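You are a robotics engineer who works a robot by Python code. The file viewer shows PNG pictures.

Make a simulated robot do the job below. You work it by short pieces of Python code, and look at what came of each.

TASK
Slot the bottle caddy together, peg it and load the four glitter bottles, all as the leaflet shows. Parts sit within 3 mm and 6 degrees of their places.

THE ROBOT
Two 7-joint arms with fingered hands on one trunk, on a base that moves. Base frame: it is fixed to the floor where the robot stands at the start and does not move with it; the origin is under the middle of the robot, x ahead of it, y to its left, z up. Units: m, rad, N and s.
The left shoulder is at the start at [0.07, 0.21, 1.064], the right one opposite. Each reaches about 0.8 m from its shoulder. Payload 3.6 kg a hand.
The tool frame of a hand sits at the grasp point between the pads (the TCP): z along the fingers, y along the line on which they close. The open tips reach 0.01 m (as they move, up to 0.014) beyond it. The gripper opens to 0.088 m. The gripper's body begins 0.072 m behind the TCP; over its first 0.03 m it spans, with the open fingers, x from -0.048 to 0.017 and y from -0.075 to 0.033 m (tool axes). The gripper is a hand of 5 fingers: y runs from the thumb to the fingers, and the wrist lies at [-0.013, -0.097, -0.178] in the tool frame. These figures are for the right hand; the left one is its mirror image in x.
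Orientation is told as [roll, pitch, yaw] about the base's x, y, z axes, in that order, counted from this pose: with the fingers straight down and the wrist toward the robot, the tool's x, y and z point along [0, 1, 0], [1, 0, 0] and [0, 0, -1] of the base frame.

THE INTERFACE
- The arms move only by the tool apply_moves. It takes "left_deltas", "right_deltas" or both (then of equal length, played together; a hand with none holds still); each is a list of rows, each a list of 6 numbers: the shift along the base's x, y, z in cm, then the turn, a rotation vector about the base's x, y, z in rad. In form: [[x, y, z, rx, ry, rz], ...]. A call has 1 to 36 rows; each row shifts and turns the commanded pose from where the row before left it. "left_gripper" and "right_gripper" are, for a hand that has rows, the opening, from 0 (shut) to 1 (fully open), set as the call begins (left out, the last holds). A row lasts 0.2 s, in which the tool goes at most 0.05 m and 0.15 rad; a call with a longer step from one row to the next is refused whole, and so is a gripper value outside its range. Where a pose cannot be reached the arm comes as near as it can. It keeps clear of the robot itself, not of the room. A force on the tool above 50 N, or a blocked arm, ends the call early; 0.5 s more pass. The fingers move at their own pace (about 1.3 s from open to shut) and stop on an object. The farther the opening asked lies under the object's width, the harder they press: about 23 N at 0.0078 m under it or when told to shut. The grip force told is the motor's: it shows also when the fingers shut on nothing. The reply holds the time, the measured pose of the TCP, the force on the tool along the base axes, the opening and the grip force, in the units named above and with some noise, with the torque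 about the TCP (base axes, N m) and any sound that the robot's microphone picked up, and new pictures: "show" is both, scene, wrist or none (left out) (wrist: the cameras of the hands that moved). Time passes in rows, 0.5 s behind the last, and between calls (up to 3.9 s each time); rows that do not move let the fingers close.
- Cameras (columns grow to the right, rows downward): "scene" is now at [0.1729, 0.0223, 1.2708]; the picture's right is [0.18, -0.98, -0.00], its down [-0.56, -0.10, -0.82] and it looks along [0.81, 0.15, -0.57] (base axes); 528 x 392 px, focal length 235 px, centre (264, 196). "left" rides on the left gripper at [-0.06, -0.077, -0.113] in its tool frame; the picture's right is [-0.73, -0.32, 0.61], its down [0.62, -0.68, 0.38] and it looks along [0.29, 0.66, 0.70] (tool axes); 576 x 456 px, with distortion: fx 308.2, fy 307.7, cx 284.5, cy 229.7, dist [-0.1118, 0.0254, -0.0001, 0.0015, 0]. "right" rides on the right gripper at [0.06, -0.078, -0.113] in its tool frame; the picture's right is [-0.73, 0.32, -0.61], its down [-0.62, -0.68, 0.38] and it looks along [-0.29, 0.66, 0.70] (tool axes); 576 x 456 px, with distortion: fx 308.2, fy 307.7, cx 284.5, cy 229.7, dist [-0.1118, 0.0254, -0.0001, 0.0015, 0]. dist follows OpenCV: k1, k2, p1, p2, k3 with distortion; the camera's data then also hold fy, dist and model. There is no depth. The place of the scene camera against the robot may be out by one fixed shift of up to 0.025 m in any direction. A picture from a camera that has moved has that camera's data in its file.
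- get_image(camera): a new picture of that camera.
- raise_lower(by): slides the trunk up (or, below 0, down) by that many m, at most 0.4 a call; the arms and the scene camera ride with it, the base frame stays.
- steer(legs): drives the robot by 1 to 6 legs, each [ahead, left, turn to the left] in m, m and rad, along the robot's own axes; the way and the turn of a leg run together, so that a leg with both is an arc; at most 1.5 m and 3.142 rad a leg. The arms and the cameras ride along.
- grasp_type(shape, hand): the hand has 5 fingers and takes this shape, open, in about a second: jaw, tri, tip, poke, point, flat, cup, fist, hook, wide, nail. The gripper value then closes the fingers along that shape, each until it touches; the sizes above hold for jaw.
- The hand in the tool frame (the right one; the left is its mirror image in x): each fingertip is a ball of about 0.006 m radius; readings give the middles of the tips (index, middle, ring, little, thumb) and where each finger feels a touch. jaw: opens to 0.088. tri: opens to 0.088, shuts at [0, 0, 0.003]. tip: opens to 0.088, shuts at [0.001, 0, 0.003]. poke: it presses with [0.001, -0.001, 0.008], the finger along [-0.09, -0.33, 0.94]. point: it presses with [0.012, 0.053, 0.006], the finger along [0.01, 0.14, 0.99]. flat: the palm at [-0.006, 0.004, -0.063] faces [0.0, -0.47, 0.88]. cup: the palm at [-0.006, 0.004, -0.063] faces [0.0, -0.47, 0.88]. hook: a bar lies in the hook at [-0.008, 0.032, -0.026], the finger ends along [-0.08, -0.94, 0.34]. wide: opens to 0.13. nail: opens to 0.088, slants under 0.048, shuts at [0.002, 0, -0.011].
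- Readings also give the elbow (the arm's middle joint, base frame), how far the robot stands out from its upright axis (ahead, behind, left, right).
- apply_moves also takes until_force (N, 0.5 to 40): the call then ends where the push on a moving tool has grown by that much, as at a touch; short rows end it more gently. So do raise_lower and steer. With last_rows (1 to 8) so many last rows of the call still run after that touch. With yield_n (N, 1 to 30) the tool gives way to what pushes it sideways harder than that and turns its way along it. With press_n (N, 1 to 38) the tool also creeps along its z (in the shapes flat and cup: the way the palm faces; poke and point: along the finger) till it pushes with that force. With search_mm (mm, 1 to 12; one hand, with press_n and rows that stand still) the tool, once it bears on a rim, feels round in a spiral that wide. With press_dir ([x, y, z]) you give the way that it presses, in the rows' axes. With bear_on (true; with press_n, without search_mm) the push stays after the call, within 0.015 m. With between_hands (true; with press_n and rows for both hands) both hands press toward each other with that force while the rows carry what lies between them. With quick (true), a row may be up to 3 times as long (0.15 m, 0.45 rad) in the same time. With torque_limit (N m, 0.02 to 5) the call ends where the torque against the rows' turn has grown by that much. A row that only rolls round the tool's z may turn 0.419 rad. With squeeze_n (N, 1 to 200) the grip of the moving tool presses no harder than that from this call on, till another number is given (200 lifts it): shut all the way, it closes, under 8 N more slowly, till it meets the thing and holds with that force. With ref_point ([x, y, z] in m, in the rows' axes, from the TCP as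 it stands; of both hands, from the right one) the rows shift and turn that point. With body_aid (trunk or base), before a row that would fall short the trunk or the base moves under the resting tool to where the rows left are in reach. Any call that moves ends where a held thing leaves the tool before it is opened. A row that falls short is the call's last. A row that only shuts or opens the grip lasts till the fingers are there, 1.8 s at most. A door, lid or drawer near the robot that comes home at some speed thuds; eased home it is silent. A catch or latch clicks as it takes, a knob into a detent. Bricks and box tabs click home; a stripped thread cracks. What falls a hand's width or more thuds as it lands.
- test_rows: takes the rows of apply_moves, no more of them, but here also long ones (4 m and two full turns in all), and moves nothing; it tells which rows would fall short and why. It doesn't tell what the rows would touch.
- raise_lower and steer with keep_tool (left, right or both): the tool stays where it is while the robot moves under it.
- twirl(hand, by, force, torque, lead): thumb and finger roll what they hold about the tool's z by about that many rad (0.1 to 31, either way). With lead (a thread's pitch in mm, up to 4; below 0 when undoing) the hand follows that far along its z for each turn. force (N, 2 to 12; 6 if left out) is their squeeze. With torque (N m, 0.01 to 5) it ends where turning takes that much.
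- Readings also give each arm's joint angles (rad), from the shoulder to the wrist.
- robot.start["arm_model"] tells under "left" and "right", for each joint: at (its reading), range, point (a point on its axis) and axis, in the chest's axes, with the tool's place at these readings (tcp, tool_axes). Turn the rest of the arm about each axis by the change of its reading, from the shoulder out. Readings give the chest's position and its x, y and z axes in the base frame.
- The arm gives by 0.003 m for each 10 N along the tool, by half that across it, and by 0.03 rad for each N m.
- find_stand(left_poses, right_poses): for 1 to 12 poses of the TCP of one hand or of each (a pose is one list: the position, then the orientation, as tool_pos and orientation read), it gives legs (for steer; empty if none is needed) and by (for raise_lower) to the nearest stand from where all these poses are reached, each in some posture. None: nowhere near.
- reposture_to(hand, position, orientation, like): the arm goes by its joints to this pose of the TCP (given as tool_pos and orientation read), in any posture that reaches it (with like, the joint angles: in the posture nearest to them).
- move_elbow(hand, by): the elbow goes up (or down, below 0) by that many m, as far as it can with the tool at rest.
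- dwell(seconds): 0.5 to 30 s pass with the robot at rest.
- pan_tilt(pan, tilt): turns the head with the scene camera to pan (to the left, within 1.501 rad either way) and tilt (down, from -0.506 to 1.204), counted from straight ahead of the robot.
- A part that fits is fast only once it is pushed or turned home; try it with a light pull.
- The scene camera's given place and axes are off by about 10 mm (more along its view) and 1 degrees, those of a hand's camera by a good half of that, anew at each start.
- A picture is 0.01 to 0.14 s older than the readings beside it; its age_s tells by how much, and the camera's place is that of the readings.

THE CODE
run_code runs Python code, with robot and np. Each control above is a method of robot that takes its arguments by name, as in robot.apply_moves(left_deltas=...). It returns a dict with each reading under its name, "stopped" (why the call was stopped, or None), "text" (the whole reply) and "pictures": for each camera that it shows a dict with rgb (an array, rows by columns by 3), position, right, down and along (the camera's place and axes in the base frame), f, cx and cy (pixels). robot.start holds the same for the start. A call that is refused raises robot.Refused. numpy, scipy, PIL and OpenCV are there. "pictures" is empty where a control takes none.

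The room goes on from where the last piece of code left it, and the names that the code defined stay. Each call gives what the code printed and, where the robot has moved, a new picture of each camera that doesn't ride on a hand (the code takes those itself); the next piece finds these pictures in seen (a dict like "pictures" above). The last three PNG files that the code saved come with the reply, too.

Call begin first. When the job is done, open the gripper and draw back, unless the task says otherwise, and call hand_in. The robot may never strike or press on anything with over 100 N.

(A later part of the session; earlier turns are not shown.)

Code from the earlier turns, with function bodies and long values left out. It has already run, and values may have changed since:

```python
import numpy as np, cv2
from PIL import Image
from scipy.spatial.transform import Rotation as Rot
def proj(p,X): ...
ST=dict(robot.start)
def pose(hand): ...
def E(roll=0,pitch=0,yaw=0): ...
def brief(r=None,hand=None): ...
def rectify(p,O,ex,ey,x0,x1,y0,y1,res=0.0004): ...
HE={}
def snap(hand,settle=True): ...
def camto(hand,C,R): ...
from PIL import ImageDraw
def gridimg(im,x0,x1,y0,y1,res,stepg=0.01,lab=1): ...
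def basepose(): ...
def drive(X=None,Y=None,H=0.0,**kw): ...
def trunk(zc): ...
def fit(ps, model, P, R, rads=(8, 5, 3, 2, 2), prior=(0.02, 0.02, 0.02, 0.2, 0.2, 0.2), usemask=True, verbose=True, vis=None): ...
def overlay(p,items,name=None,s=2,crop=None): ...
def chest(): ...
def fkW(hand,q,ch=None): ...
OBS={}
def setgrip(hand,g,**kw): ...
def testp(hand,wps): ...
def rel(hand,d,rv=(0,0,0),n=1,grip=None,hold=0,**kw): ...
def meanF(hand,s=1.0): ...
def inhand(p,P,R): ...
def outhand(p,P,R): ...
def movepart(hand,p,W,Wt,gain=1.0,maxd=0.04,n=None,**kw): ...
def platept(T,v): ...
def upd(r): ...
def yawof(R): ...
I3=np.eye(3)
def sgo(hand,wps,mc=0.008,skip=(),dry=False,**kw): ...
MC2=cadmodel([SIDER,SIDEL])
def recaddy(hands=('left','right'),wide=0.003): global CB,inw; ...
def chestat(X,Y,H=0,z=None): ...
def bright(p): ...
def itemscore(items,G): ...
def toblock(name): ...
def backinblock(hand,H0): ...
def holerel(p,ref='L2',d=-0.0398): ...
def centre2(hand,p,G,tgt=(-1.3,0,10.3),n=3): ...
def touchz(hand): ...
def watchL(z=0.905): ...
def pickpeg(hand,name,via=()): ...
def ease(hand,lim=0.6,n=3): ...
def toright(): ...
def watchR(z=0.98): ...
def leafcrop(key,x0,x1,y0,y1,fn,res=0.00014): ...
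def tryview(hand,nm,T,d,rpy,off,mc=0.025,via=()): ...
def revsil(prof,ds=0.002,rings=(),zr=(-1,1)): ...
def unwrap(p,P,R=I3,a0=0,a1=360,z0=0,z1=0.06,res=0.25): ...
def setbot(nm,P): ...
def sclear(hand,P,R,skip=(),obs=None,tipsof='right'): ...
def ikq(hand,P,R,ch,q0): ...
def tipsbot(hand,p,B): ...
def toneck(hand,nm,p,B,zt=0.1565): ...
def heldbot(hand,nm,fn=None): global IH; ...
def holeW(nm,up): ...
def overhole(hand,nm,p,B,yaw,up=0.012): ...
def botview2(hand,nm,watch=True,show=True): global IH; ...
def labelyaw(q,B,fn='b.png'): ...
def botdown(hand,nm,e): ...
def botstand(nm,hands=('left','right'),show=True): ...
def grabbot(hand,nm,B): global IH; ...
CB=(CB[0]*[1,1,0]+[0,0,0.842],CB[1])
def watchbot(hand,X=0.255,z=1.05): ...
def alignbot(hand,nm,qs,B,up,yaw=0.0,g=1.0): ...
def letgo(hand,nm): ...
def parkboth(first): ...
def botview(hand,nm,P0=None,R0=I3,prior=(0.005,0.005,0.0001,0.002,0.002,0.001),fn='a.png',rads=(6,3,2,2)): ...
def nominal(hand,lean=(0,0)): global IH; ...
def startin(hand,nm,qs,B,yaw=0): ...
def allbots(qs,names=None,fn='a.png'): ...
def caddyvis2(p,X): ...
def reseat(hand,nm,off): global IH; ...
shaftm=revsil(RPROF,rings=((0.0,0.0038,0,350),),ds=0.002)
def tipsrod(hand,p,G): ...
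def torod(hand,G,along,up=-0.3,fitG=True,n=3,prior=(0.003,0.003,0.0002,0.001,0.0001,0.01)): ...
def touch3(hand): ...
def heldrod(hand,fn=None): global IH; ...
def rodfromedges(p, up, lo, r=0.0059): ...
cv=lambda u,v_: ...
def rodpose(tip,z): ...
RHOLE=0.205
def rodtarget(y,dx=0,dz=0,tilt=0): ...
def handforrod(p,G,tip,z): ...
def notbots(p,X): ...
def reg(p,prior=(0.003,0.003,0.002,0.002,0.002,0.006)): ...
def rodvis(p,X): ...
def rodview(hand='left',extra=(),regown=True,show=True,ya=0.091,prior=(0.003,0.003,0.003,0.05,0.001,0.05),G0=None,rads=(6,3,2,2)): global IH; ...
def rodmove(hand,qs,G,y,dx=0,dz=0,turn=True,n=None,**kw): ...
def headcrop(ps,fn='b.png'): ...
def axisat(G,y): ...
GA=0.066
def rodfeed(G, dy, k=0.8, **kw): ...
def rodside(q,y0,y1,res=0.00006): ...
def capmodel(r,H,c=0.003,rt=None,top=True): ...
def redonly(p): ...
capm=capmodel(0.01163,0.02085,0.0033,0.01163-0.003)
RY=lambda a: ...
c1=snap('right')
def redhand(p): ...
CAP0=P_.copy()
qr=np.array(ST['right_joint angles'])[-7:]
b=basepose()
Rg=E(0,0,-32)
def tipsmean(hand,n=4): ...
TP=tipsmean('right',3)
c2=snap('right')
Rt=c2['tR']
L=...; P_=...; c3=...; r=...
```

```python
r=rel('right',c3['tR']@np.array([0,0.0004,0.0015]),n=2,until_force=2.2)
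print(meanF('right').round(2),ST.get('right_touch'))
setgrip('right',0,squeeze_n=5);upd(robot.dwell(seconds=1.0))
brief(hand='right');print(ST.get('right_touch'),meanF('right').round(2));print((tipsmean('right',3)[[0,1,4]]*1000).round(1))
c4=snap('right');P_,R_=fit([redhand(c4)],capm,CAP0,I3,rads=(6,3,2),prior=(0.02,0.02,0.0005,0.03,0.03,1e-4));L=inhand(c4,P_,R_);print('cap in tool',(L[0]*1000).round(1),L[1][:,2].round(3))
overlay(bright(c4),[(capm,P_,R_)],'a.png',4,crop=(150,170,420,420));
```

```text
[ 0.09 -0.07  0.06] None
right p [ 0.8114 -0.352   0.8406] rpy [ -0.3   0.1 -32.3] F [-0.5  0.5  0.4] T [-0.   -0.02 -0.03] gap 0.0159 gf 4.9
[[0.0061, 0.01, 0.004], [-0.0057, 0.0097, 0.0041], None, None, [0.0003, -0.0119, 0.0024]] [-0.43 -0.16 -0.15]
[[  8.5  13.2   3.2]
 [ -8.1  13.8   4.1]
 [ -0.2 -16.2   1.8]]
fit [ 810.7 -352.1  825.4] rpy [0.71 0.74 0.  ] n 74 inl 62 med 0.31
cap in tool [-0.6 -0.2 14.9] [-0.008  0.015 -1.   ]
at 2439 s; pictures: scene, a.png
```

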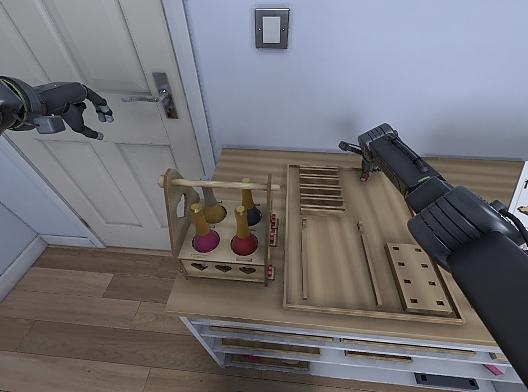

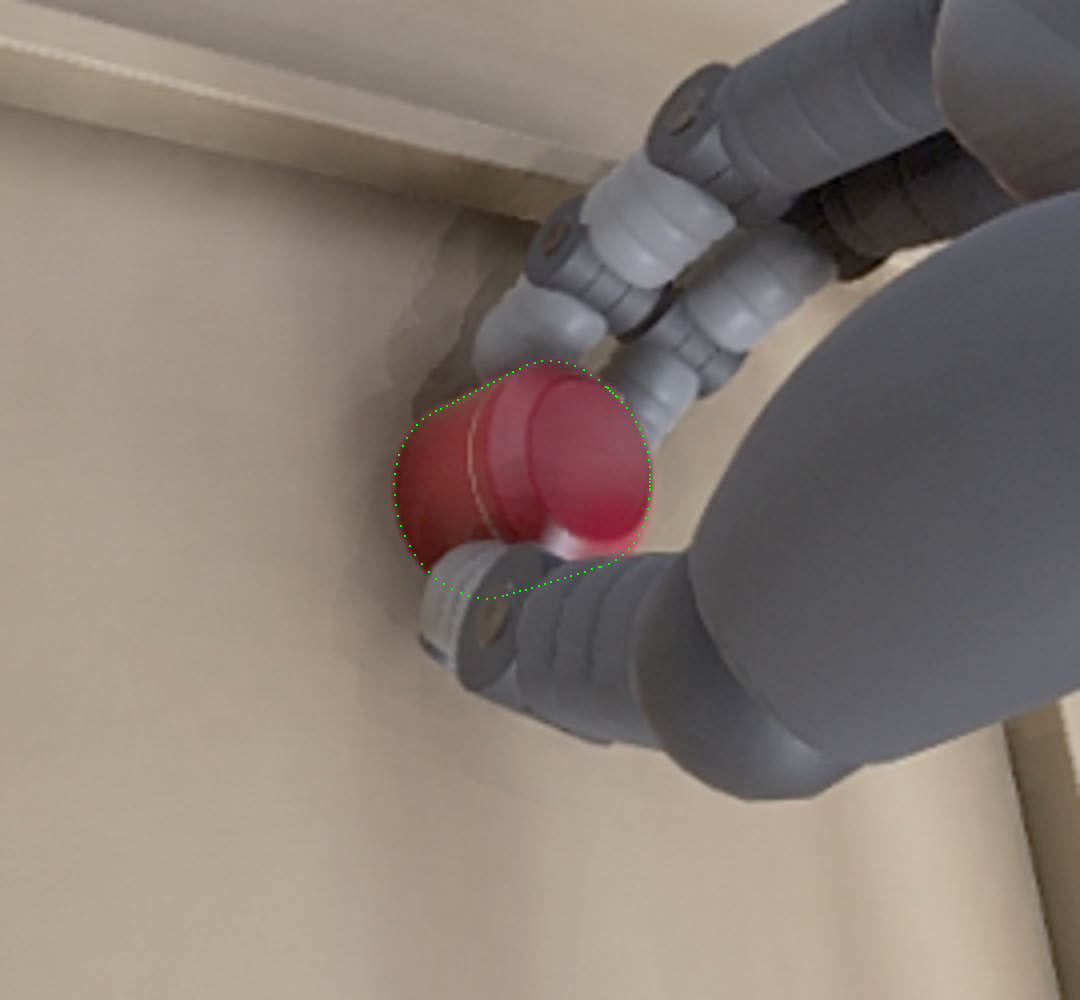

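```python
setgrip('right',0,squeeze_n=10);print(ST.get('right_touch'),ST['right_finger_gap'])
r=rel('right',[-0.002,0,0.007],n=3)
for i in range(3):
    upd(robot.dwell(seconds=2.0));c4=snap('right')
    G=outhand(c4,*L);P_,R_=fit([redhand(c4)],capm,*G,rads=(4,3,2),prior=(0.002,0.002,0.002,0.1,0.1,1e-4),verbose=False);L=inhand(c4,P_,R_)
    print('cap in tool',(L[0]*1000).round(1),L[1][:,2].round(3),ST.get('right_touch'),ST['right_finger_gap'])
print((tipsmean('right',3)[[0,1,4]]*1000).round(1))
overlay(bright(c4),[(capm,P_,R_)],'a.png',4,crop=(150,170,420,420));
```

```text
[[0.0045, 0.0107, 0.0024], [-0.0057, 0.0105, 0.0043], None, None, [-0.003, -0.0124, 0.0026]] 0.0159
cap in tool [-0.7 -0.6 14.2] [ 0.002  0.012 -1.   ] [[0.005, 0.01, 0.0029], [-0.006, 0.0098, 0.0044], None, None, [-0.0018, -0.0126, 0.0017]] 0.016
cap in tool [-0.9 -0.6 14.2] [ 0.027  0.012 -1.   ] [[0.0063, 0.0106, 0.0029], [-0.0064, 0.0105, 0.0044], None, None, [-0.0022, -0.0124, 0.0017]] 0.0148
cap in tool [-0.5 -0.8 13.8] [ 0.032 -0.006 -0.999] [[0.0056, 0.0095, 0.0037], [-0.0062, 0.01, 0.003], None, None, [-0.0022, -0.0128, 0.0034]] 0.0152
[[  8.5  13.3   2.6]
 [ -7.3  13.6   3.5]
 [  0.1 -16.    3. ]]
at 2450 s; pictures: scene, a.png
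```

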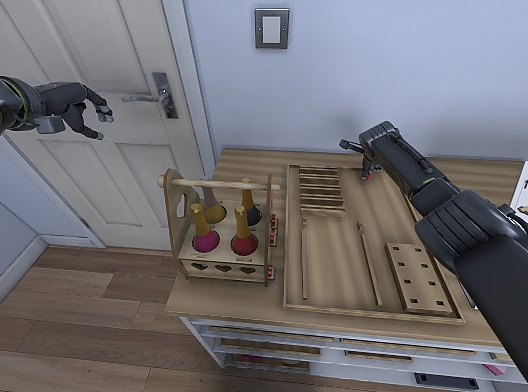

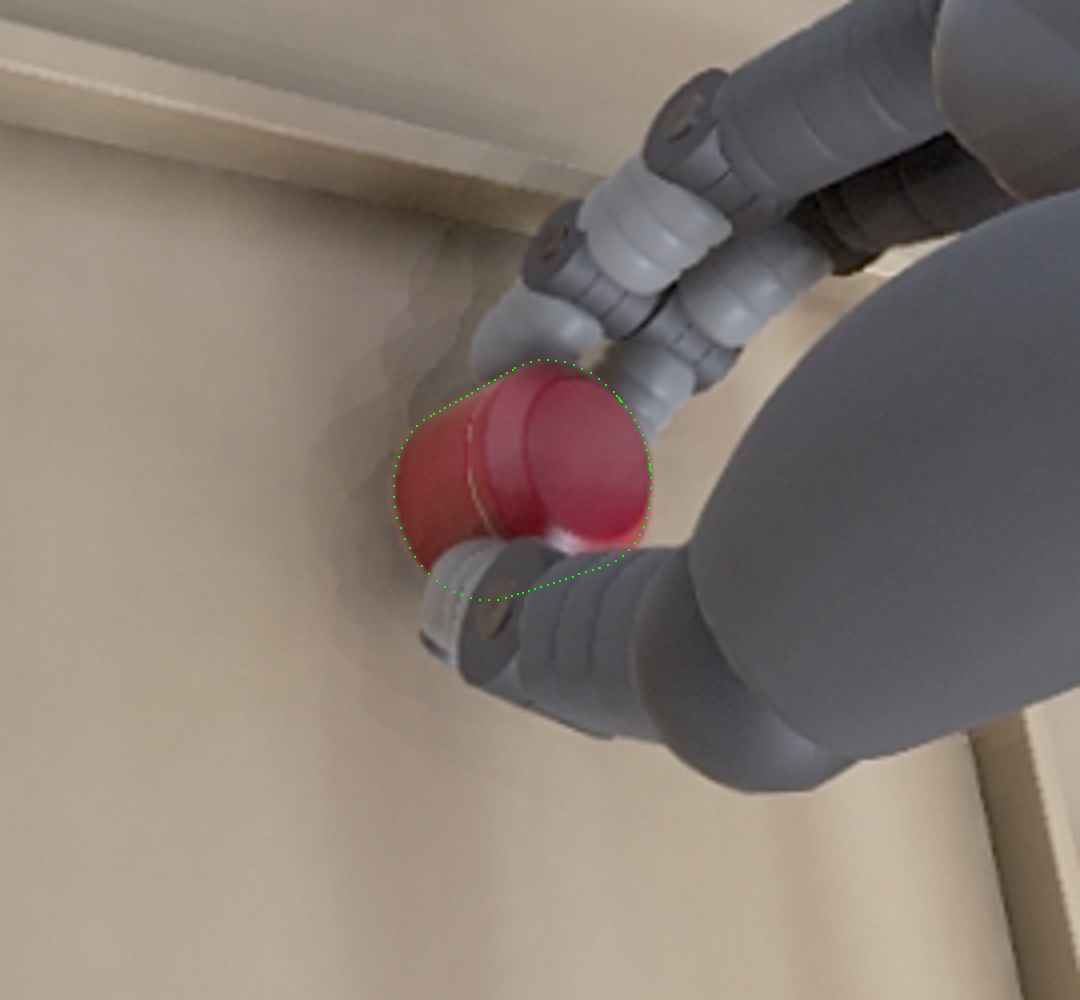

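```python
IH=L
P,R=pose('right')
r=rel('right',[-0.005,0,0.03],n=4)
sgo('right',[(np.array([0.77,-0.35,0.93]),E(0,-4,-12)),(np.array([0.69,-0.35,0.99]),E(10,-10,5)),(np.array([0.63,-0.345,1.05]),E(25,-12,8))],mc=0.01,step=0.02,rstep=0.08)
c4=snap('right');G=outhand(c4,*IH);P_,R_=fit([redhand(c4)],capm,*G,rads=(4,3,2),prior=(0.002,0.002,0.002,0.1,0.1,1e-4),verbose=False);L=inhand(c4,P_,R_)
print('cap in tool',(L[0]*1000).round(1),L[1][:,2].round(3),ST.get('right_touch'),ST['right_finger_gap'],ST['right_joint angles'])
overlay(bright(c4),[(capm,P_,R_)],'a.png',4,crop=(150,170,420,420));
```

```text
right clear [(0.0435, 'rimB', 'f0'), (0.0546, 'table', 'f0'), (0.0553, 'leaflet', 'body')] 
cap in tool [-0.7 -1.1 13.6] [-0.003  0.009 -1.   ] [[0.0061, 0.0086, 0.0031], [-0.0062, 0.0103, 0.0038], None, None, [0.0, -0.0101, 0.0022]] 0.0151 [0.951, 1.082, -0.667, 1.873, 1.353, -1.025, 0.586]
at 2457 s; pictures: scene, a.png
```

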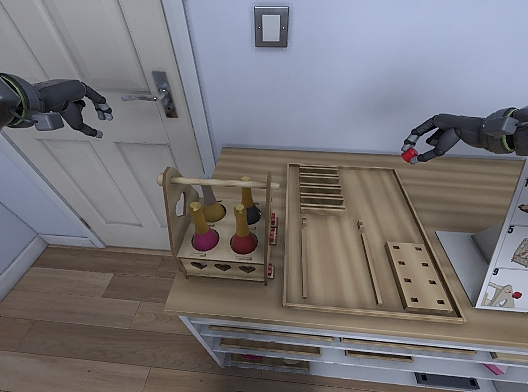

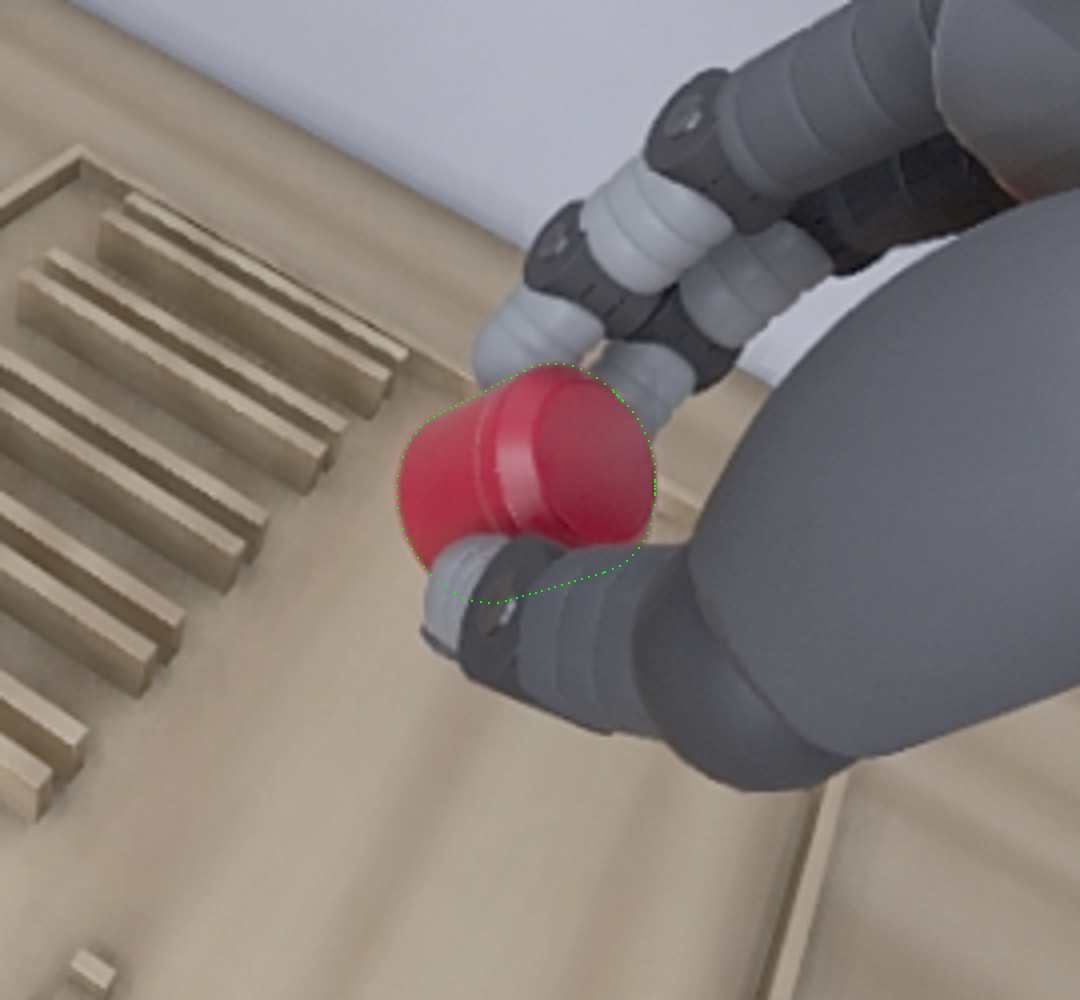

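```python
IH=L
dv=np.array([-0.04-basepose()[0],0.016-basepose()[1],0.08])
for hd in('left','right'):
    P,R=pose(hd);print(hd,[sclear(hd,P+dv*[t,t,1],R,tipsof=hd) for t in(0,0.5,1)])
trunk(1.23);drive(-0.04,0.016,basepose()[2]);brief()
def capin(n=1):
    global IH
    c=snap('right',settle=False);G=outhand(c,*IH);P_,R_=fit([redhand(c)],capm,*G,rads=(4,3,2),prior=(0.001,0.001,0.002,0.05,0.05,1e-4),verbose=False);IH=inhand(c,P_,R_)
    print('cap in tool',(IH[0]*1000).round(1),IH[1][:,2].round(3),ST.get('right_touch'),ST['right_finger_gap']);return c
c4=capin()
for a in (0,20):
    sgo('right',[(np.array([0.52,-0.21,1.09]),E(55,-6,4)),(np.array([0.5165,-0.15,1.047]),RY(a)@E(90,0,0))],dry=True)
    sgo('left',[(np.array([0.50,0.29,1.13]),E(-40,-12,0)),(np.array([0.5165,0.20,1.047]),RY(a)@E(-90,0,0))],dry=True)
```

```text
left [(167, 'rod', 'f4'), (208, 'rod', 'f4'), (260, 'rod', 'f0')]
right [(116, 'leaflet', 'palm2'), (162, 'leaflet', 'palm2'), (136, 'rod', 'f0')]
chest z 1.2322 None
base [-0.0411  0.0153 -0.0102] None
left p [0.4786 0.3646 1.1918] rpy [ -0.2 -24.9  -0. ] F [ 0.3 -0.1  0.5] T [0.01 0.02 0.  ] gap 0.0237 gf 0.1
right p [ 0.5182 -0.2252  1.1312] rpy [ 25.3 -11.5   7.8] F [-0.1 -0.7  0.6] T [-0.03 -0.02 -0.04] gap 0.0153 gf 7.1
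cap in tool [-0.4 -1.2 13.8] [ 0.001  0.018 -1.   ] [[0.006, 0.009, 0.0029], [-0.006, 0.0105, 0.0033], None, None, [-0.0008, -0.0121, 0.0022]] 0.0153
right clear [(0.0484, 'rod', 'f0'), (0.0634, 'cs-1_3', 'f0'), (0.064, 'cs-1_2', 'f1')] 
left clear [(0.0626, 'rod', 'f0'), (0.0813, 'cs1_3', 'f0'), (0.082, 'cs1_2', 'f1')] 
right clear [(0.0484, 'rod', 'f0'), (0.0634, 'cs-1_3', 'f0'), (0.0637, 'cs-1_2', 'f1')] 
left clear [(0.0628, 'rod', 'f0'), (0.0813, 'cs1_3', 'f0'), (0.0817, 'cs1_2', 'f1')]
at 2461 s; pictures: scene
```

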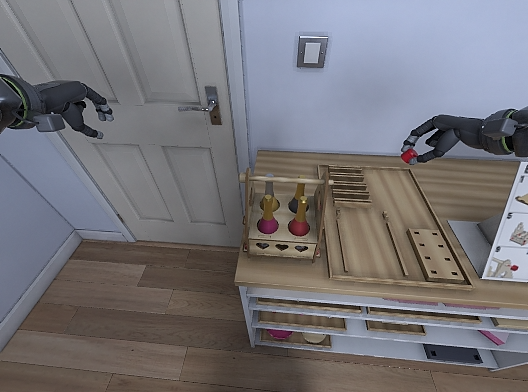

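```python
sgo('right',[(np.array([0.52,-0.21,1.09]),E(55,-6,4)),(np.array([0.5165,-0.16,1.047]),RY(20)@E(90,0,0))],step=0.02)
c4=capin();print(ST['right_joint angles'])
ps_=recaddy(hands=('right',),wide=0.005);print(CB[0],yawof(CB[1]))
overlay(bright(ps_[0]),[(MC2,*CB),(capm,*outhand(ps_[0],*IH))],'a.png',2)
for C,rpy in (((0.27,-0.03,1.08),(0,-35,-12)),((0.28,-0.03,1.08),(-15,-35,-20)),((0.30,0.0,1.08),(-15,-35,-30)),((0.29,-0.04,1.05),(-25,-40,-20))):
    R=E(*rpy);P=camto('left',C,R);ww=[(np.array([0.43,0.22,1.14]),E(-10,-30,-12)),(P,R)]
    Xc=(R@HE['left'][1]).T@(np.array([0.5165,-0.095,1.047])-C);print(C,rpy,P.round(3),(Xc[:2]/Xc[2]).round(2));sgo('left',ww,dry=True)
```

```text
right clear [(0.0584, 'rod', 'f0'), (0.0734, 'cs-1_3', 'f0'), (0.0736, 'cs-1_2', 'f1')] 
cap in tool [-0.5 -1.3 13.9] [-0.005  0.02  -1.   ] [[0.0045, 0.0081, 0.0032], [-0.0058, 0.0096, 0.0028], None, None, [-0.0015, -0.0116, 0.0011]] 0.0151
[0.473, 0.88, -0.531, 1.642, 2.075, -0.651, 0.707]
track2 [515.5  15.5 843.1] rpy [-0.03 -0.08  0.26] [[239.0, 503.0]]
[0.5155 0.0155 0.8431] 0.2550499437573079
(0.27, -0.03, 1.08) (0, -35, -12) [ 0.413 -0.002  1.036] [ 0.21 -0.29]
left clear [(0.0387, 'redn', 'f1'), (0.0397, 'cs1_3', 'f1'), (0.0429, 'pinkn', 'f1')] left hand would fall short: row 4, 5, 6, 7 (row 4: joint 4 at its end (1 is at the shoulder); short by 0.037 m and 0.017 rad; another posture of the arm reaches the last pose; with body_aid the robot looks for a place from which the rows are in reach)
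(0.28, -0.03, 1.08) (-15, -35, -20) [ 0.421 -0.054  1.027] [-0.05 -0.1 ]
left clear [(0.0217, 'cs-1_2', 'f1'), (0.0263, 'redn', 'f1'), (0.0363, 'cs-1_1', 'f1')] 
(0.3, 0.0, 1.08) (-15, -35, -30) [ 0.434 -0.048  1.027] [-0.07 -0.08]
left clear [(0.0137, 'cs-1_2', 'f1'), (0.015, 'redn', 'f1'), (0.0278, 'cs-1_3', 'f1')] 
(0.29, -0.04, 1.05) (-25, -40, -20) [ 0.429 -0.086  1.008] [-0.2  -0.07]
left clear [(0.0099, 'cs-1_2', 'f1'), (0.0169, 'cs-1_1', 'f1'), (0.0181, 'redn', 'f1')]
at 2465 s; pictures: scene, a.png
```

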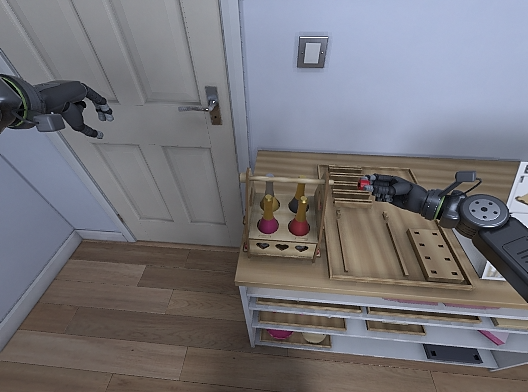

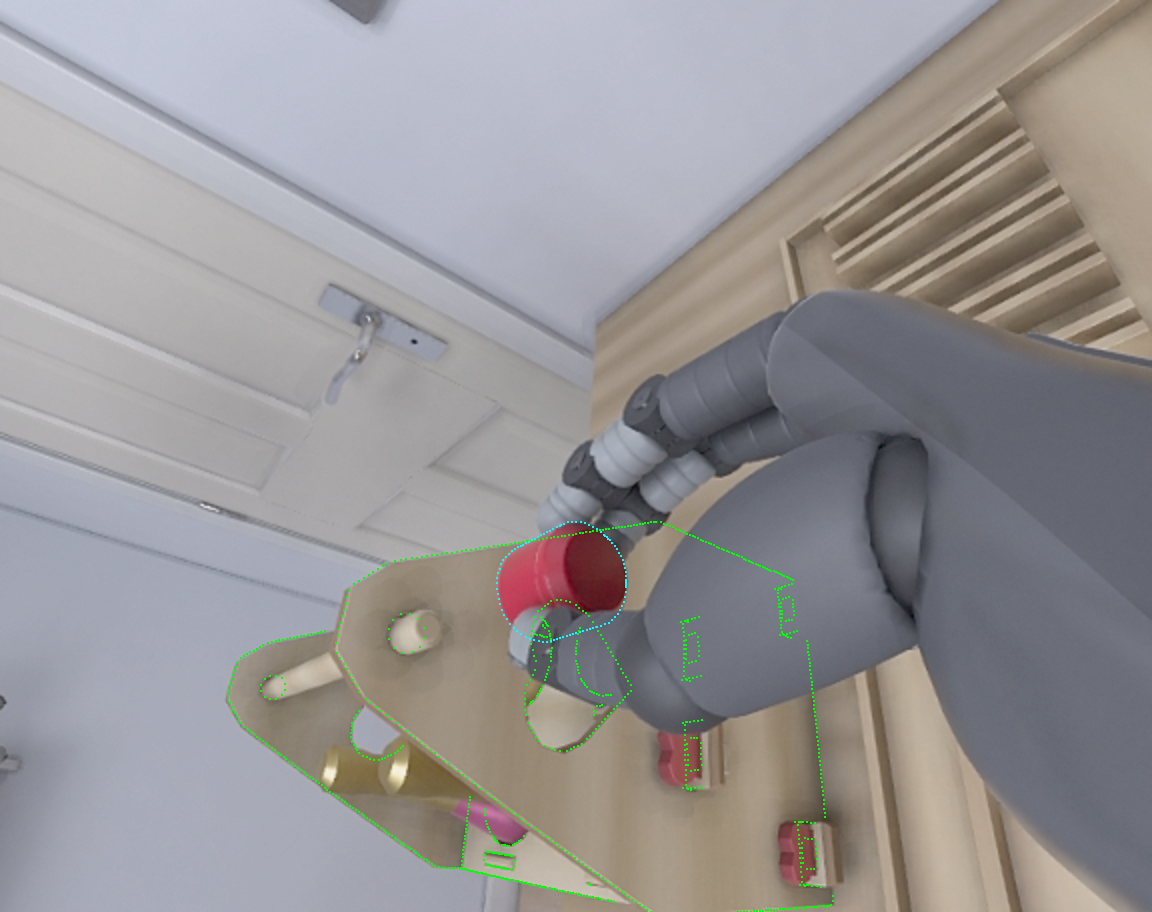

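```python
OBS['rod']=(platept(CB,[0,0.002,RHOLE]),np.array([0.012,0.109,0.012]),CB[1])
good=[]
for C,rpy in (((0.255,-0.03,1.09),(-15,-35,-22)),((0.25,-0.03,1.08),(-25,-35,-25)),((0.26,-0.01,1.08),(-20,-35,-32)),((0.245,-0.04,1.06),(-25,-35,-22)),((0.26,-0.03,1.11),(-20,-35,-25))):
    R=E(*rpy);P=camto('left',C,R);ww=[(np.array([0.42,0.22,1.13]),E(-18,-30,-20)),(P+[-0.005,0.08,0.03],R),(P,R)]
    Xc=(R@HE['left'][1]).T@(np.array([0.5165,-0.105,1.047])-C);print(C,rpy,P.round(3),(Xc[:2]/Xc[2]).round(2))
    if sgo('left',ww,dry=True,mc=0.025):good.append(ww)
print(len(good))
```

```text
(0.255, -0.03, 1.09) (-15, -35, -22) [ 0.395 -0.059  1.037] [-0.05 -0.07]
left clear [(0.0454, 'cs-1_2', 'f1'), (0.0536, 'cs-1_1', 'f1'), (0.0559, 'redn', 'f1')] left hand would fall short: row 6, 7 (row 6: joint 4 at its end (1 is at the shoulder); short by 0.054 m and 0.035 rad; another posture of the arm reaches the last pose; with body_aid the robot looks for a place from which the rows are in reach)
(0.25, -0.03, 1.08) (-25, -35, -25) [ 0.38  -0.086  1.025] [-0.24 -0.03]
left clear [(0.0544, 'cs-1_1', 'f1'), (0.0588, 'cs-1_2', 'f1'), (0.0634, 'cs1_3', 'f1')] 
(0.26, -0.01, 1.08) (-20, -35, -32) [ 0.388 -0.072  1.026] [-0.22 -0.03]
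left clear [(0.0484, 'cs-1_1', 'f1'), (0.051, 'cs-1_2', 'f1'), (0.0602, 'redn', 'palm')] 
(0.245, -0.04, 1.06) (-25, -35, -22) [ 0.378 -0.09   1.005] [-0.26 -0.11]
left clear [(0.0472, 'cs-1_1', 'f1'), (0.0611, 'cs-1_2', 'f1'), (0.0611, 'cs1_3', 'f1')] 
(0.26, -0.03, 1.11) (-20, -35, -25) [ 0.394 -0.076  1.056] [-0.12  0.05]
left clear [(0.0514, 'cs-1_2', 'f1'), (0.063, 'cs-1_3', 'f1'), (0.0649, 'cs1_3', 'f1')] 
4
at 2465 s; pictures: scene
```

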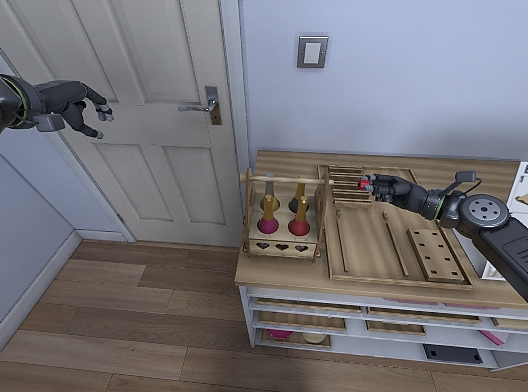

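```python
WL=good[1];sgo('left',WL,mc=0.025)
def capview(show=True,w=32):
    global IH
    ph=snap('right');pw=snap('left',settle=False);qh=reg(ph,(0.0015,0.0015,0.001,0.001,0.001,0.002));qw=reg(pw)
    G=outhand(qh,*IH)
    P,R=fit([redhand(qh),redhand(qw)],capm,*G,rads=(4,3,2,2),prior=(0.002,0.002,0.002,0.06,0.06,0.06));G=(P,R);IH=inhand(qh,*G)
    L=(P-CB[0])@CB[1]-[0,0,RHOLE];z=R[:,2]@CB[1]
    print('  mouth [x,y,z]',(L*1000).round(1),'mouth points (toward X, up) deg',np.degrees(-z[[0,2]]).round(1),'IH',(IH[0]*1000).round(1),IH[1][:,2].round(3))
    if show:
        I_=Image.new('RGB',(1400,700));u=proj(qh,P+[0,0.008,0]);I_.paste(overlay(bright(qh),[(capm,*G),(MC2,*CB)],None,700/180,crop=(u[0]-90,u[1]-90,u[0]+90,u[1]+90)),(0,0))
        u=proj(qw,(P+platept(CB,[0,-0.1,RHOLE]))/2);I_.paste(overlay(bright(qw),[(capm,*G),(MC2,*CB)],None,350/w,crop=(u[0]-w,u[1]-w,u[0]+w,u[1]+w)),(700,0));I_.save('a.png')
    return (qh,qw),G,L
qs,G,L=capview(w=60);Image.fromarray(bright(qs[1])['rgb'].astype(np.uint8)).resize((1152,912),Image.BICUBIC).save('b.png')
```

```text
left clear [(0.0484, 'cs-1_1', 'f1'), (0.051, 'cs-1_2', 'f1'), (0.0602, 'redn', 'palm')] 
   caddy by right [0.6 0.6 0.4] 0.02
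   caddy by left [ 2.  -0.5 -1.6] -0.05
fit [ 514.4 -149.3 1045.7] rpy [ 89.05 -11.49   0.86] n 119 inl 105 med 0.22
  mouth [x,y,z] [  -1.9 -164.8   -2.4] mouth points (toward X, up) deg [-0.4 -0.9] IH [-0.7 -1.2 13.1] [ 0.02  -0.001 -1.   ]
at 2472 s; pictures: scene, a.png, b.png
```

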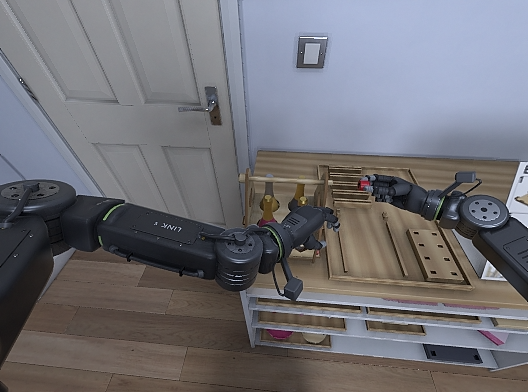

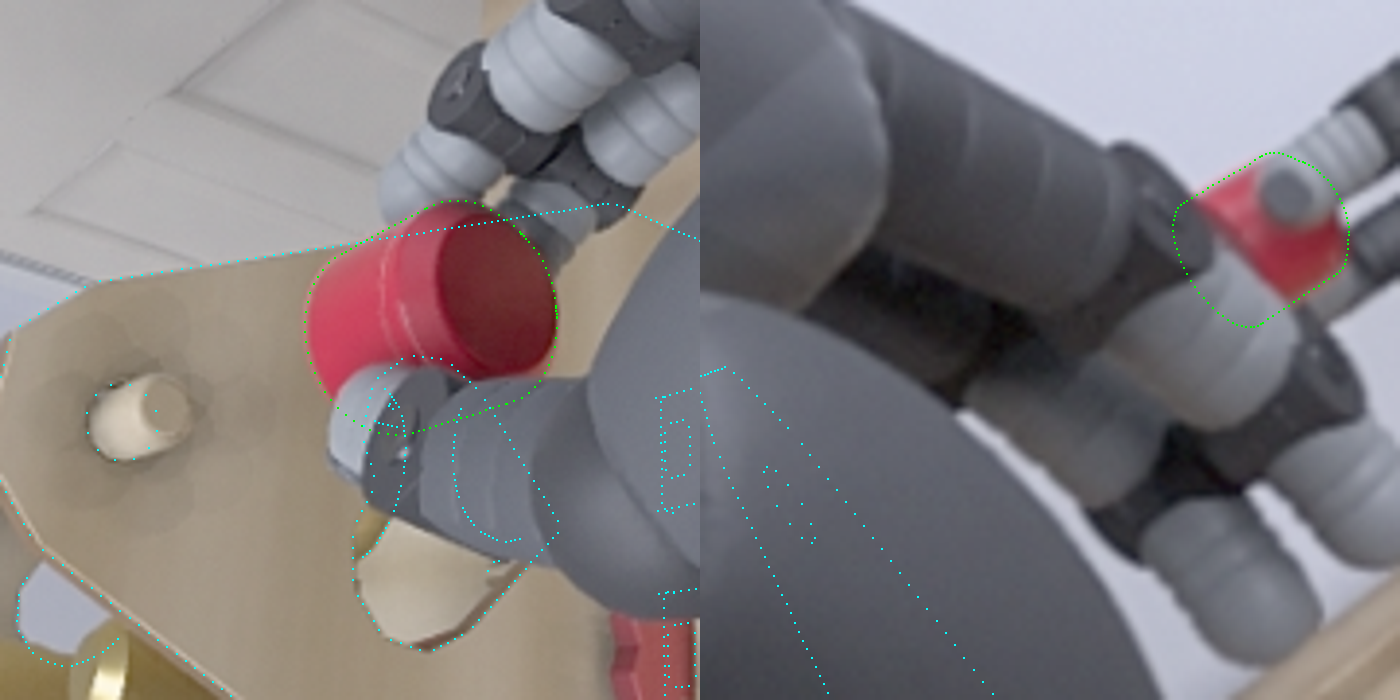

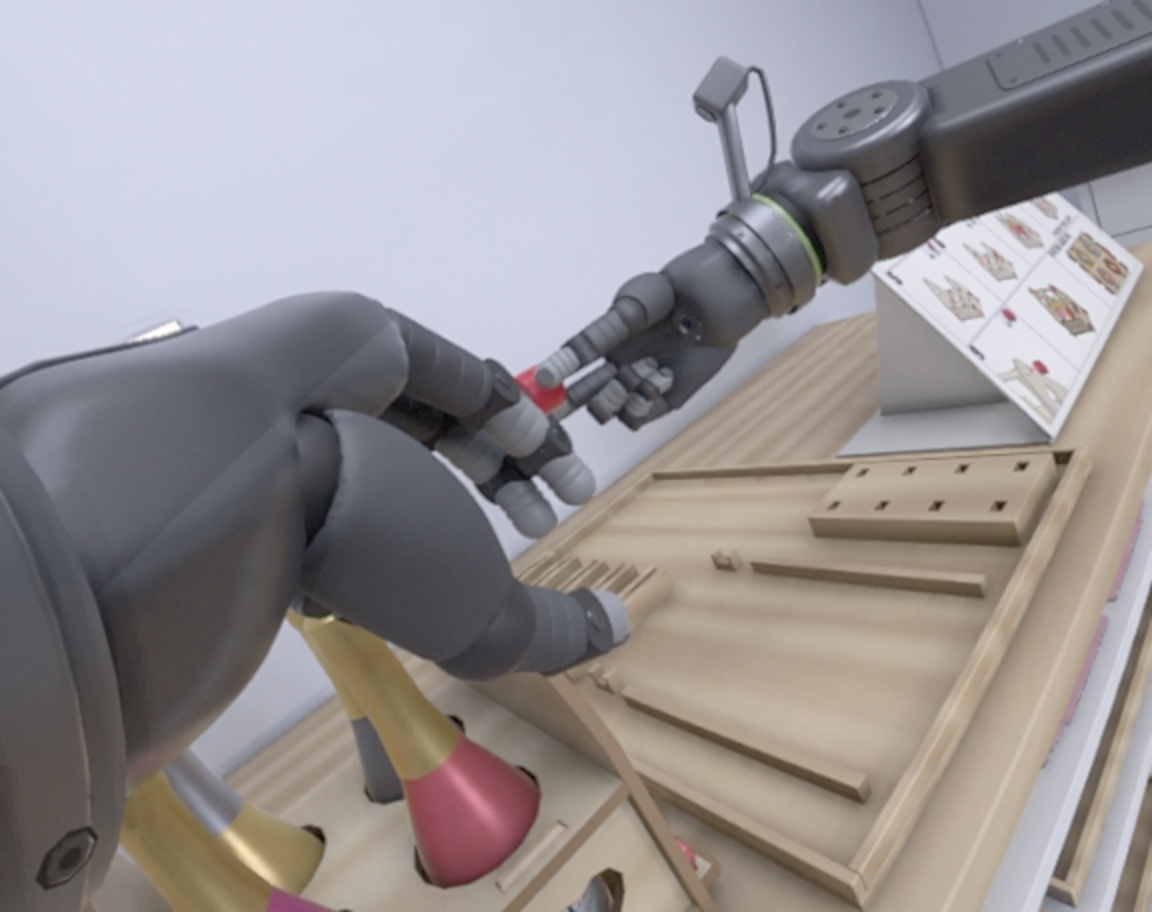

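```python
ql_=np.array(ST['left_joint angles'])[-7:];ch=chest();c_=[]
for C in ((0.27,-0.02,1.08),(0.29,0.0,1.09),(0.29,-0.04,1.08),(0.31,0.02,1.10)):
  for ro in (-30,-15,0):
    for pi_ in (-25,-15,-5):
      for ya in (-30,-20,-10):
        R=E(ro,pi_,ya);P=camto('left',C,R);Xc=(R@HE['left'][1]).T@(np.array([0.5165,-0.095,1.047])-C);u=Xc[:2]/Xc[2]
        if not (u[1]<-0.36-0.0*u[0] and u[1]>-0.6 or (u[0]>0.1 and -0.6<u[1]<-0.12)) or abs(u[0])>0.6: continue
        cl=sclear('left',P,R,tipsof='left')
        if cl[0]<25: continue
        q_,e,m,j=ikq('left',P,R,ch,ql_)
        if e<0.1:c_.append((m,j,C,(ro,pi_,ya),u.round(2).tolist(),cl))
c_.sort(key=lambda c:-c[0])
for c in c_[:12]:print(c)
```

```text
(0.43, 6, (0.29, -0.04, 1.08), (-15, -5, -30), [-0.57, -0.47], (25, 'cs-1_0', 'f1'))
(0.43, 4, (0.31, 0.02, 1.1), (-30, -5, -30), [-0.33, -0.53], (30, 'redn', 'palm'))
(0.41, 4, (0.29, 0.0, 1.09), (-30, -5, -30), [-0.48, -0.55], (43, 'cs-1_0', 'f1'))
(0.37, 4, (0.29, 0.0, 1.09), (-15, -5, -30), [-0.38, -0.54], (40, 'redn', 'palm'))
(0.37, 4, (0.31, 0.02, 1.1), (-30, -5, -20), [-0.14, -0.58], (31, 'pinkn', 'palm'))
(0.35, 4, (0.27, -0.02, 1.08), (-15, -5, -30), [-0.53, -0.53], (48, 'cs-1_0', 'f1'))
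(0.34, 4, (0.29, 0.0, 1.09), (-30, -15, -20), [-0.2, -0.39], (30, 'cs-1_1', 'f1'))
(0.33, 6, (0.29, 0.0, 1.09), (0, -5, -30), [-0.3, -0.56], (38, 'pinkn', 'palm'))
(0.33, 6, (0.29, -0.04, 1.08), (-15, -5, -20), [-0.4, -0.59], (28, 'cs-1_0', 'f1'))
(0.33, 6, (0.29, -0.04, 1.08), (0, -5, -30), [-0.44, -0.44], (27, 'cs-1_0', 'f0'))
(0.32, 4, (0.27, -0.02, 1.08), (-30, -15, -20), [-0.33, -0.41], (41, 'cs-1_0', 'f1'))
(0.3, 6, (0.27, -0.02, 1.08), (0, -5, -30), [-0.42, -0.51], (52, 'cs-1_0', 'f0'))
at 2472 s; pictures: none, as the robot has not moved
```

```python
R=E(-20,-7,-26);P=camto('left',(0.285,-0.005,1.09),R);print(P,sclear('left',P,R,tipsof='left'))
sgo('left',[(P,R)],mc=0.025)
qs,G,L=capview(w=60);Image.fromarray(bright(qs[1])['rgb'].astype(np.uint8)).resize((1152,912),Image.BICUBIC).save('b.png')
```

```text
[ 0.3808 -0.0353  0.9758] (43, 'cs-1_0', 'f1')
left clear [(0.0376, 'cs-1_1', 'f1'), (0.0439, 'cs-1_0', 'f1'), (0.0451, 'redn', 'palm')] 
   caddy by right [0.7 0.6 0.3] -0.02
   caddy by left [ 0.2 -0.6 -0.8] 0.04
fit [ 514.7 -148.8 1045.1] rpy [ 89.91 -11.48   0.99] n 154 inl 140 med 0.27
  mouth [x,y,z] [  -1.6 -164.3   -3. ] mouth points (toward X, up) deg [-0.7 -0.1] IH [-1.2 -0.8 13.6] [ 0.008  0.009 -1.   ]
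at 2474 s; pictures: scene, a.png, b.png
```

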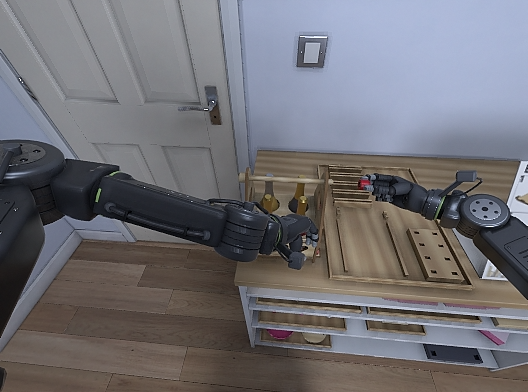

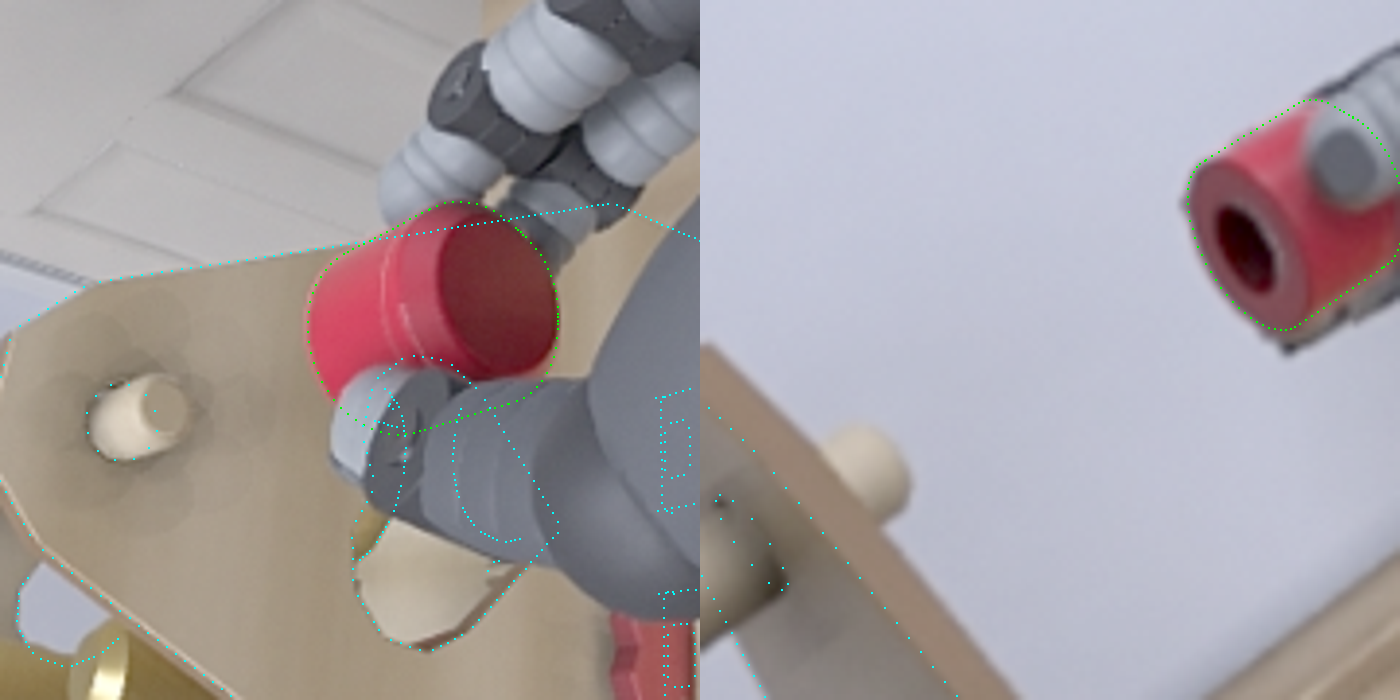

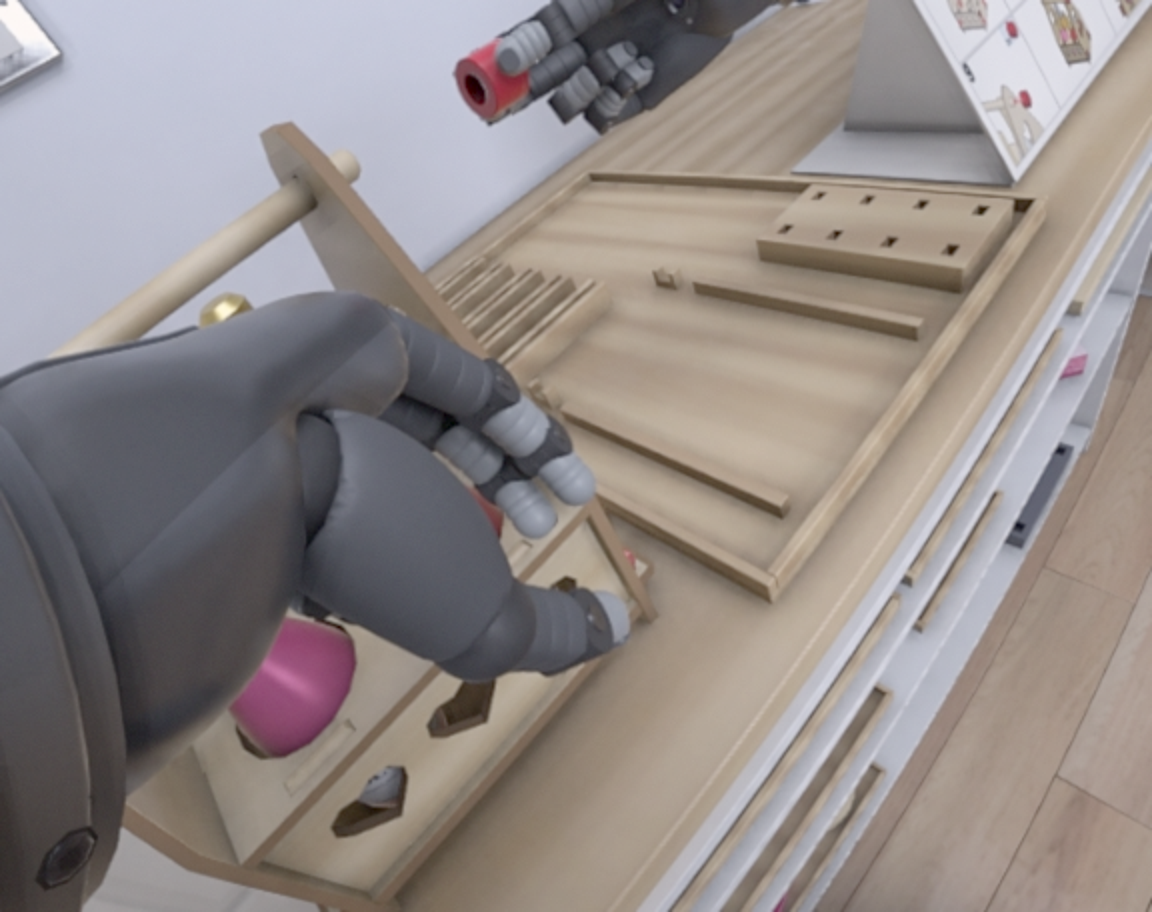

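```python
def captarget(G,y,x=0.0,z=-0.0006,rot=True):
    zt=-CB[1][:,1];ax=np.cross(G[1][:,2],zt);dR=Rot.from_rotvec(ax if rot else 0*ax).as_matrix()
    return platept(CB,[x,y,RHOLE+z]),dR@G[1]
movepart('right',qs[0],G,captarget(G,-0.128),maxd=0.05)
qs,G,L=capview(show=False)
movepart('right',qs[0],G,captarget(G,-0.112,rot=False),n=5,until_force=2.2)
qs,G,L=capview(w=40)
print(GA)
```

```text
caddy by right [ 0.  -0.2 -0.2] 0.23
   caddy by left [ 0.2 -0.6 -0.8] 0.03
fit [ 515.8 -110.6 1048.3] rpy [ 89.13 -11.29  -0.85] n 151 inl 132 med 0.33
  mouth [x,y,z] [  -0.3 -126.2    0.2] mouth points (toward X, up) deg [ 1.3 -0.8] IH [-1. -1. 13.] [ 0.014 -0.009 -1.   ]
   caddy by right [0.4 0.4 0.4] 0.05
   caddy by left [ 0.3 -0.6 -0.8] 0.04
fit [ 517.2  -97.3 1047.4] rpy [ 88.88 -11.29  -0.69] n 155 inl 135 med 0.33
  mouth [x,y,z] [   1.2 -112.9   -0.7] mouth points (toward X, up) deg [ 1.2 -1.1] IH [-1.3 -0.6 13.5] [ 0.02  -0.012 -1.   ]
0.066
at 2479 s; pictures: scene, a.png
```

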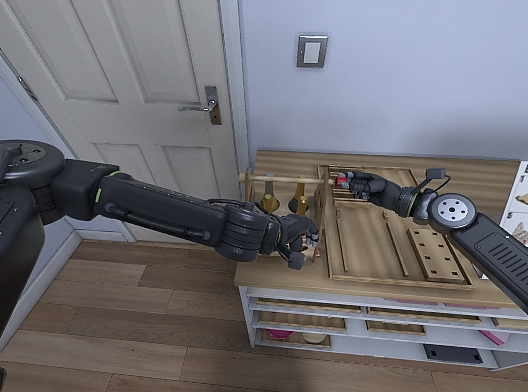

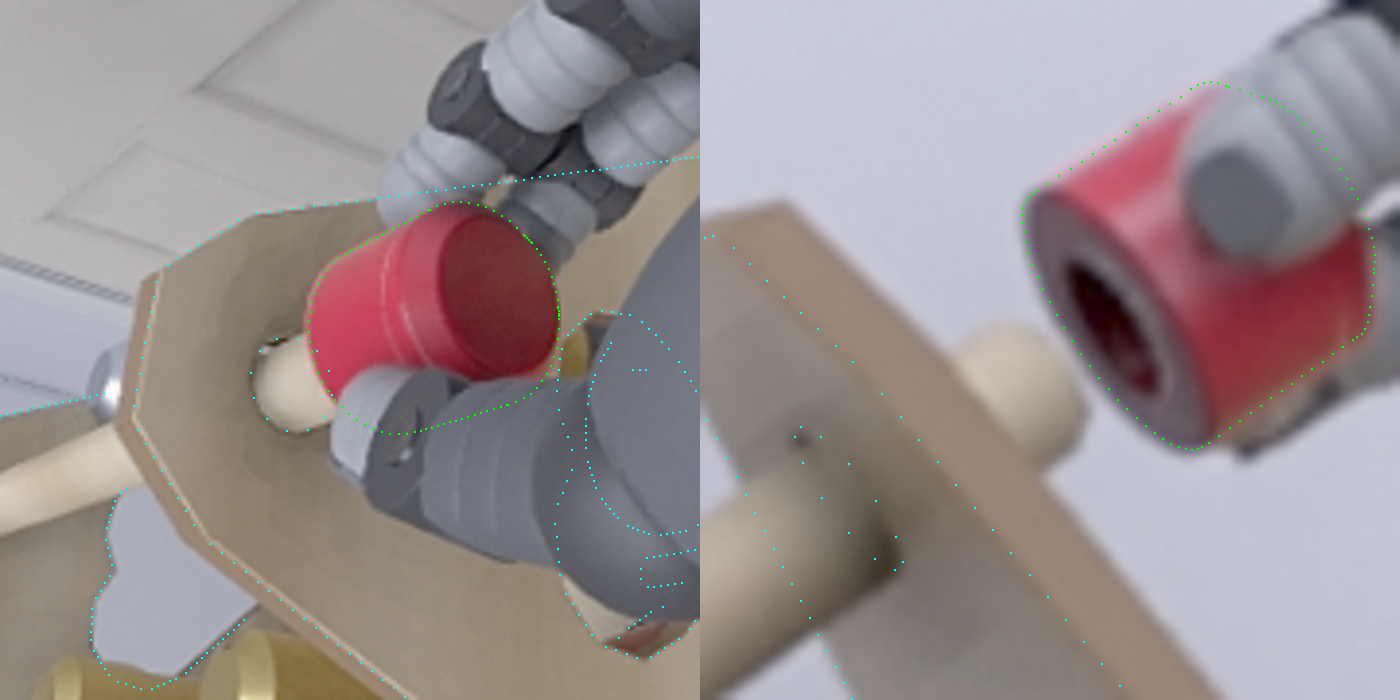

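```python
def capside(qs,y0=-0.14,y1=-0.065,res=0.00011):
    ims=[]
    for q in qs:
        c=platept(CB,[0,0,RHOLE-0.0006]);d=c-q['position'];ey_=CB[1][:,1];d-=ey_*(d@ey_);d/=np.linalg.norm(d);up=np.cross(-ey_,d);up*=np.sign(up[2])
        print(q['hand'],'up',up.round(2))
        im=gridimg(rectify(bright(q),c,-ey_,up,-y1,-y0,-0.022,0.024,res=res),-y1,-y0,-0.022,0.024,res,0.005,-1);dr=ImageDraw.Draw(im,'RGBA')
        for v in(-0.0118,-0.006,0.006,0.0118):dr.line([(0,(0.024-v)/res),(im.width,(0.024-v)/res)],fill=(0,255,0,140))
        ims.append(im)
    I_=Image.new('RGB',(ims[0].width*len(ims),ims[0].height))
    for i,im in enumerate(ims):I_.paste(im,(i*ims[0].width,0))
    return I_
capside(qs).save('a.png')
Rr=CB[1]@np.array([[1,0,0],[0,0,1],[0,-1,0]]);print(Rr[:,2])
Pr,Rr2=fit(list(qs),shaftm,platept(CB,[0,-0.1065,RHOLE-0.0006]),Rr,rads=(3,2,2),prior=(0.002,0.002,0.002,0.005,0.0001,0.005),vis=rodvis)
print('rod tip',(((Pr-CB[0])@CB[1]-[0,0,RHOLE])*1000).round(1))
```

```text
right up [0.84 0.   0.54]
left up [0.19 0.   0.98]
[-0.0045  1.      0.    ]
fit [ 516.1  -91.3 1047.2] rpy [-90.12   0.     0.25] n 184 inl 176 med 0.11
rod tip [   0.1 -106.8   -0.9]
at 2479 s; pictures: a.png
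```

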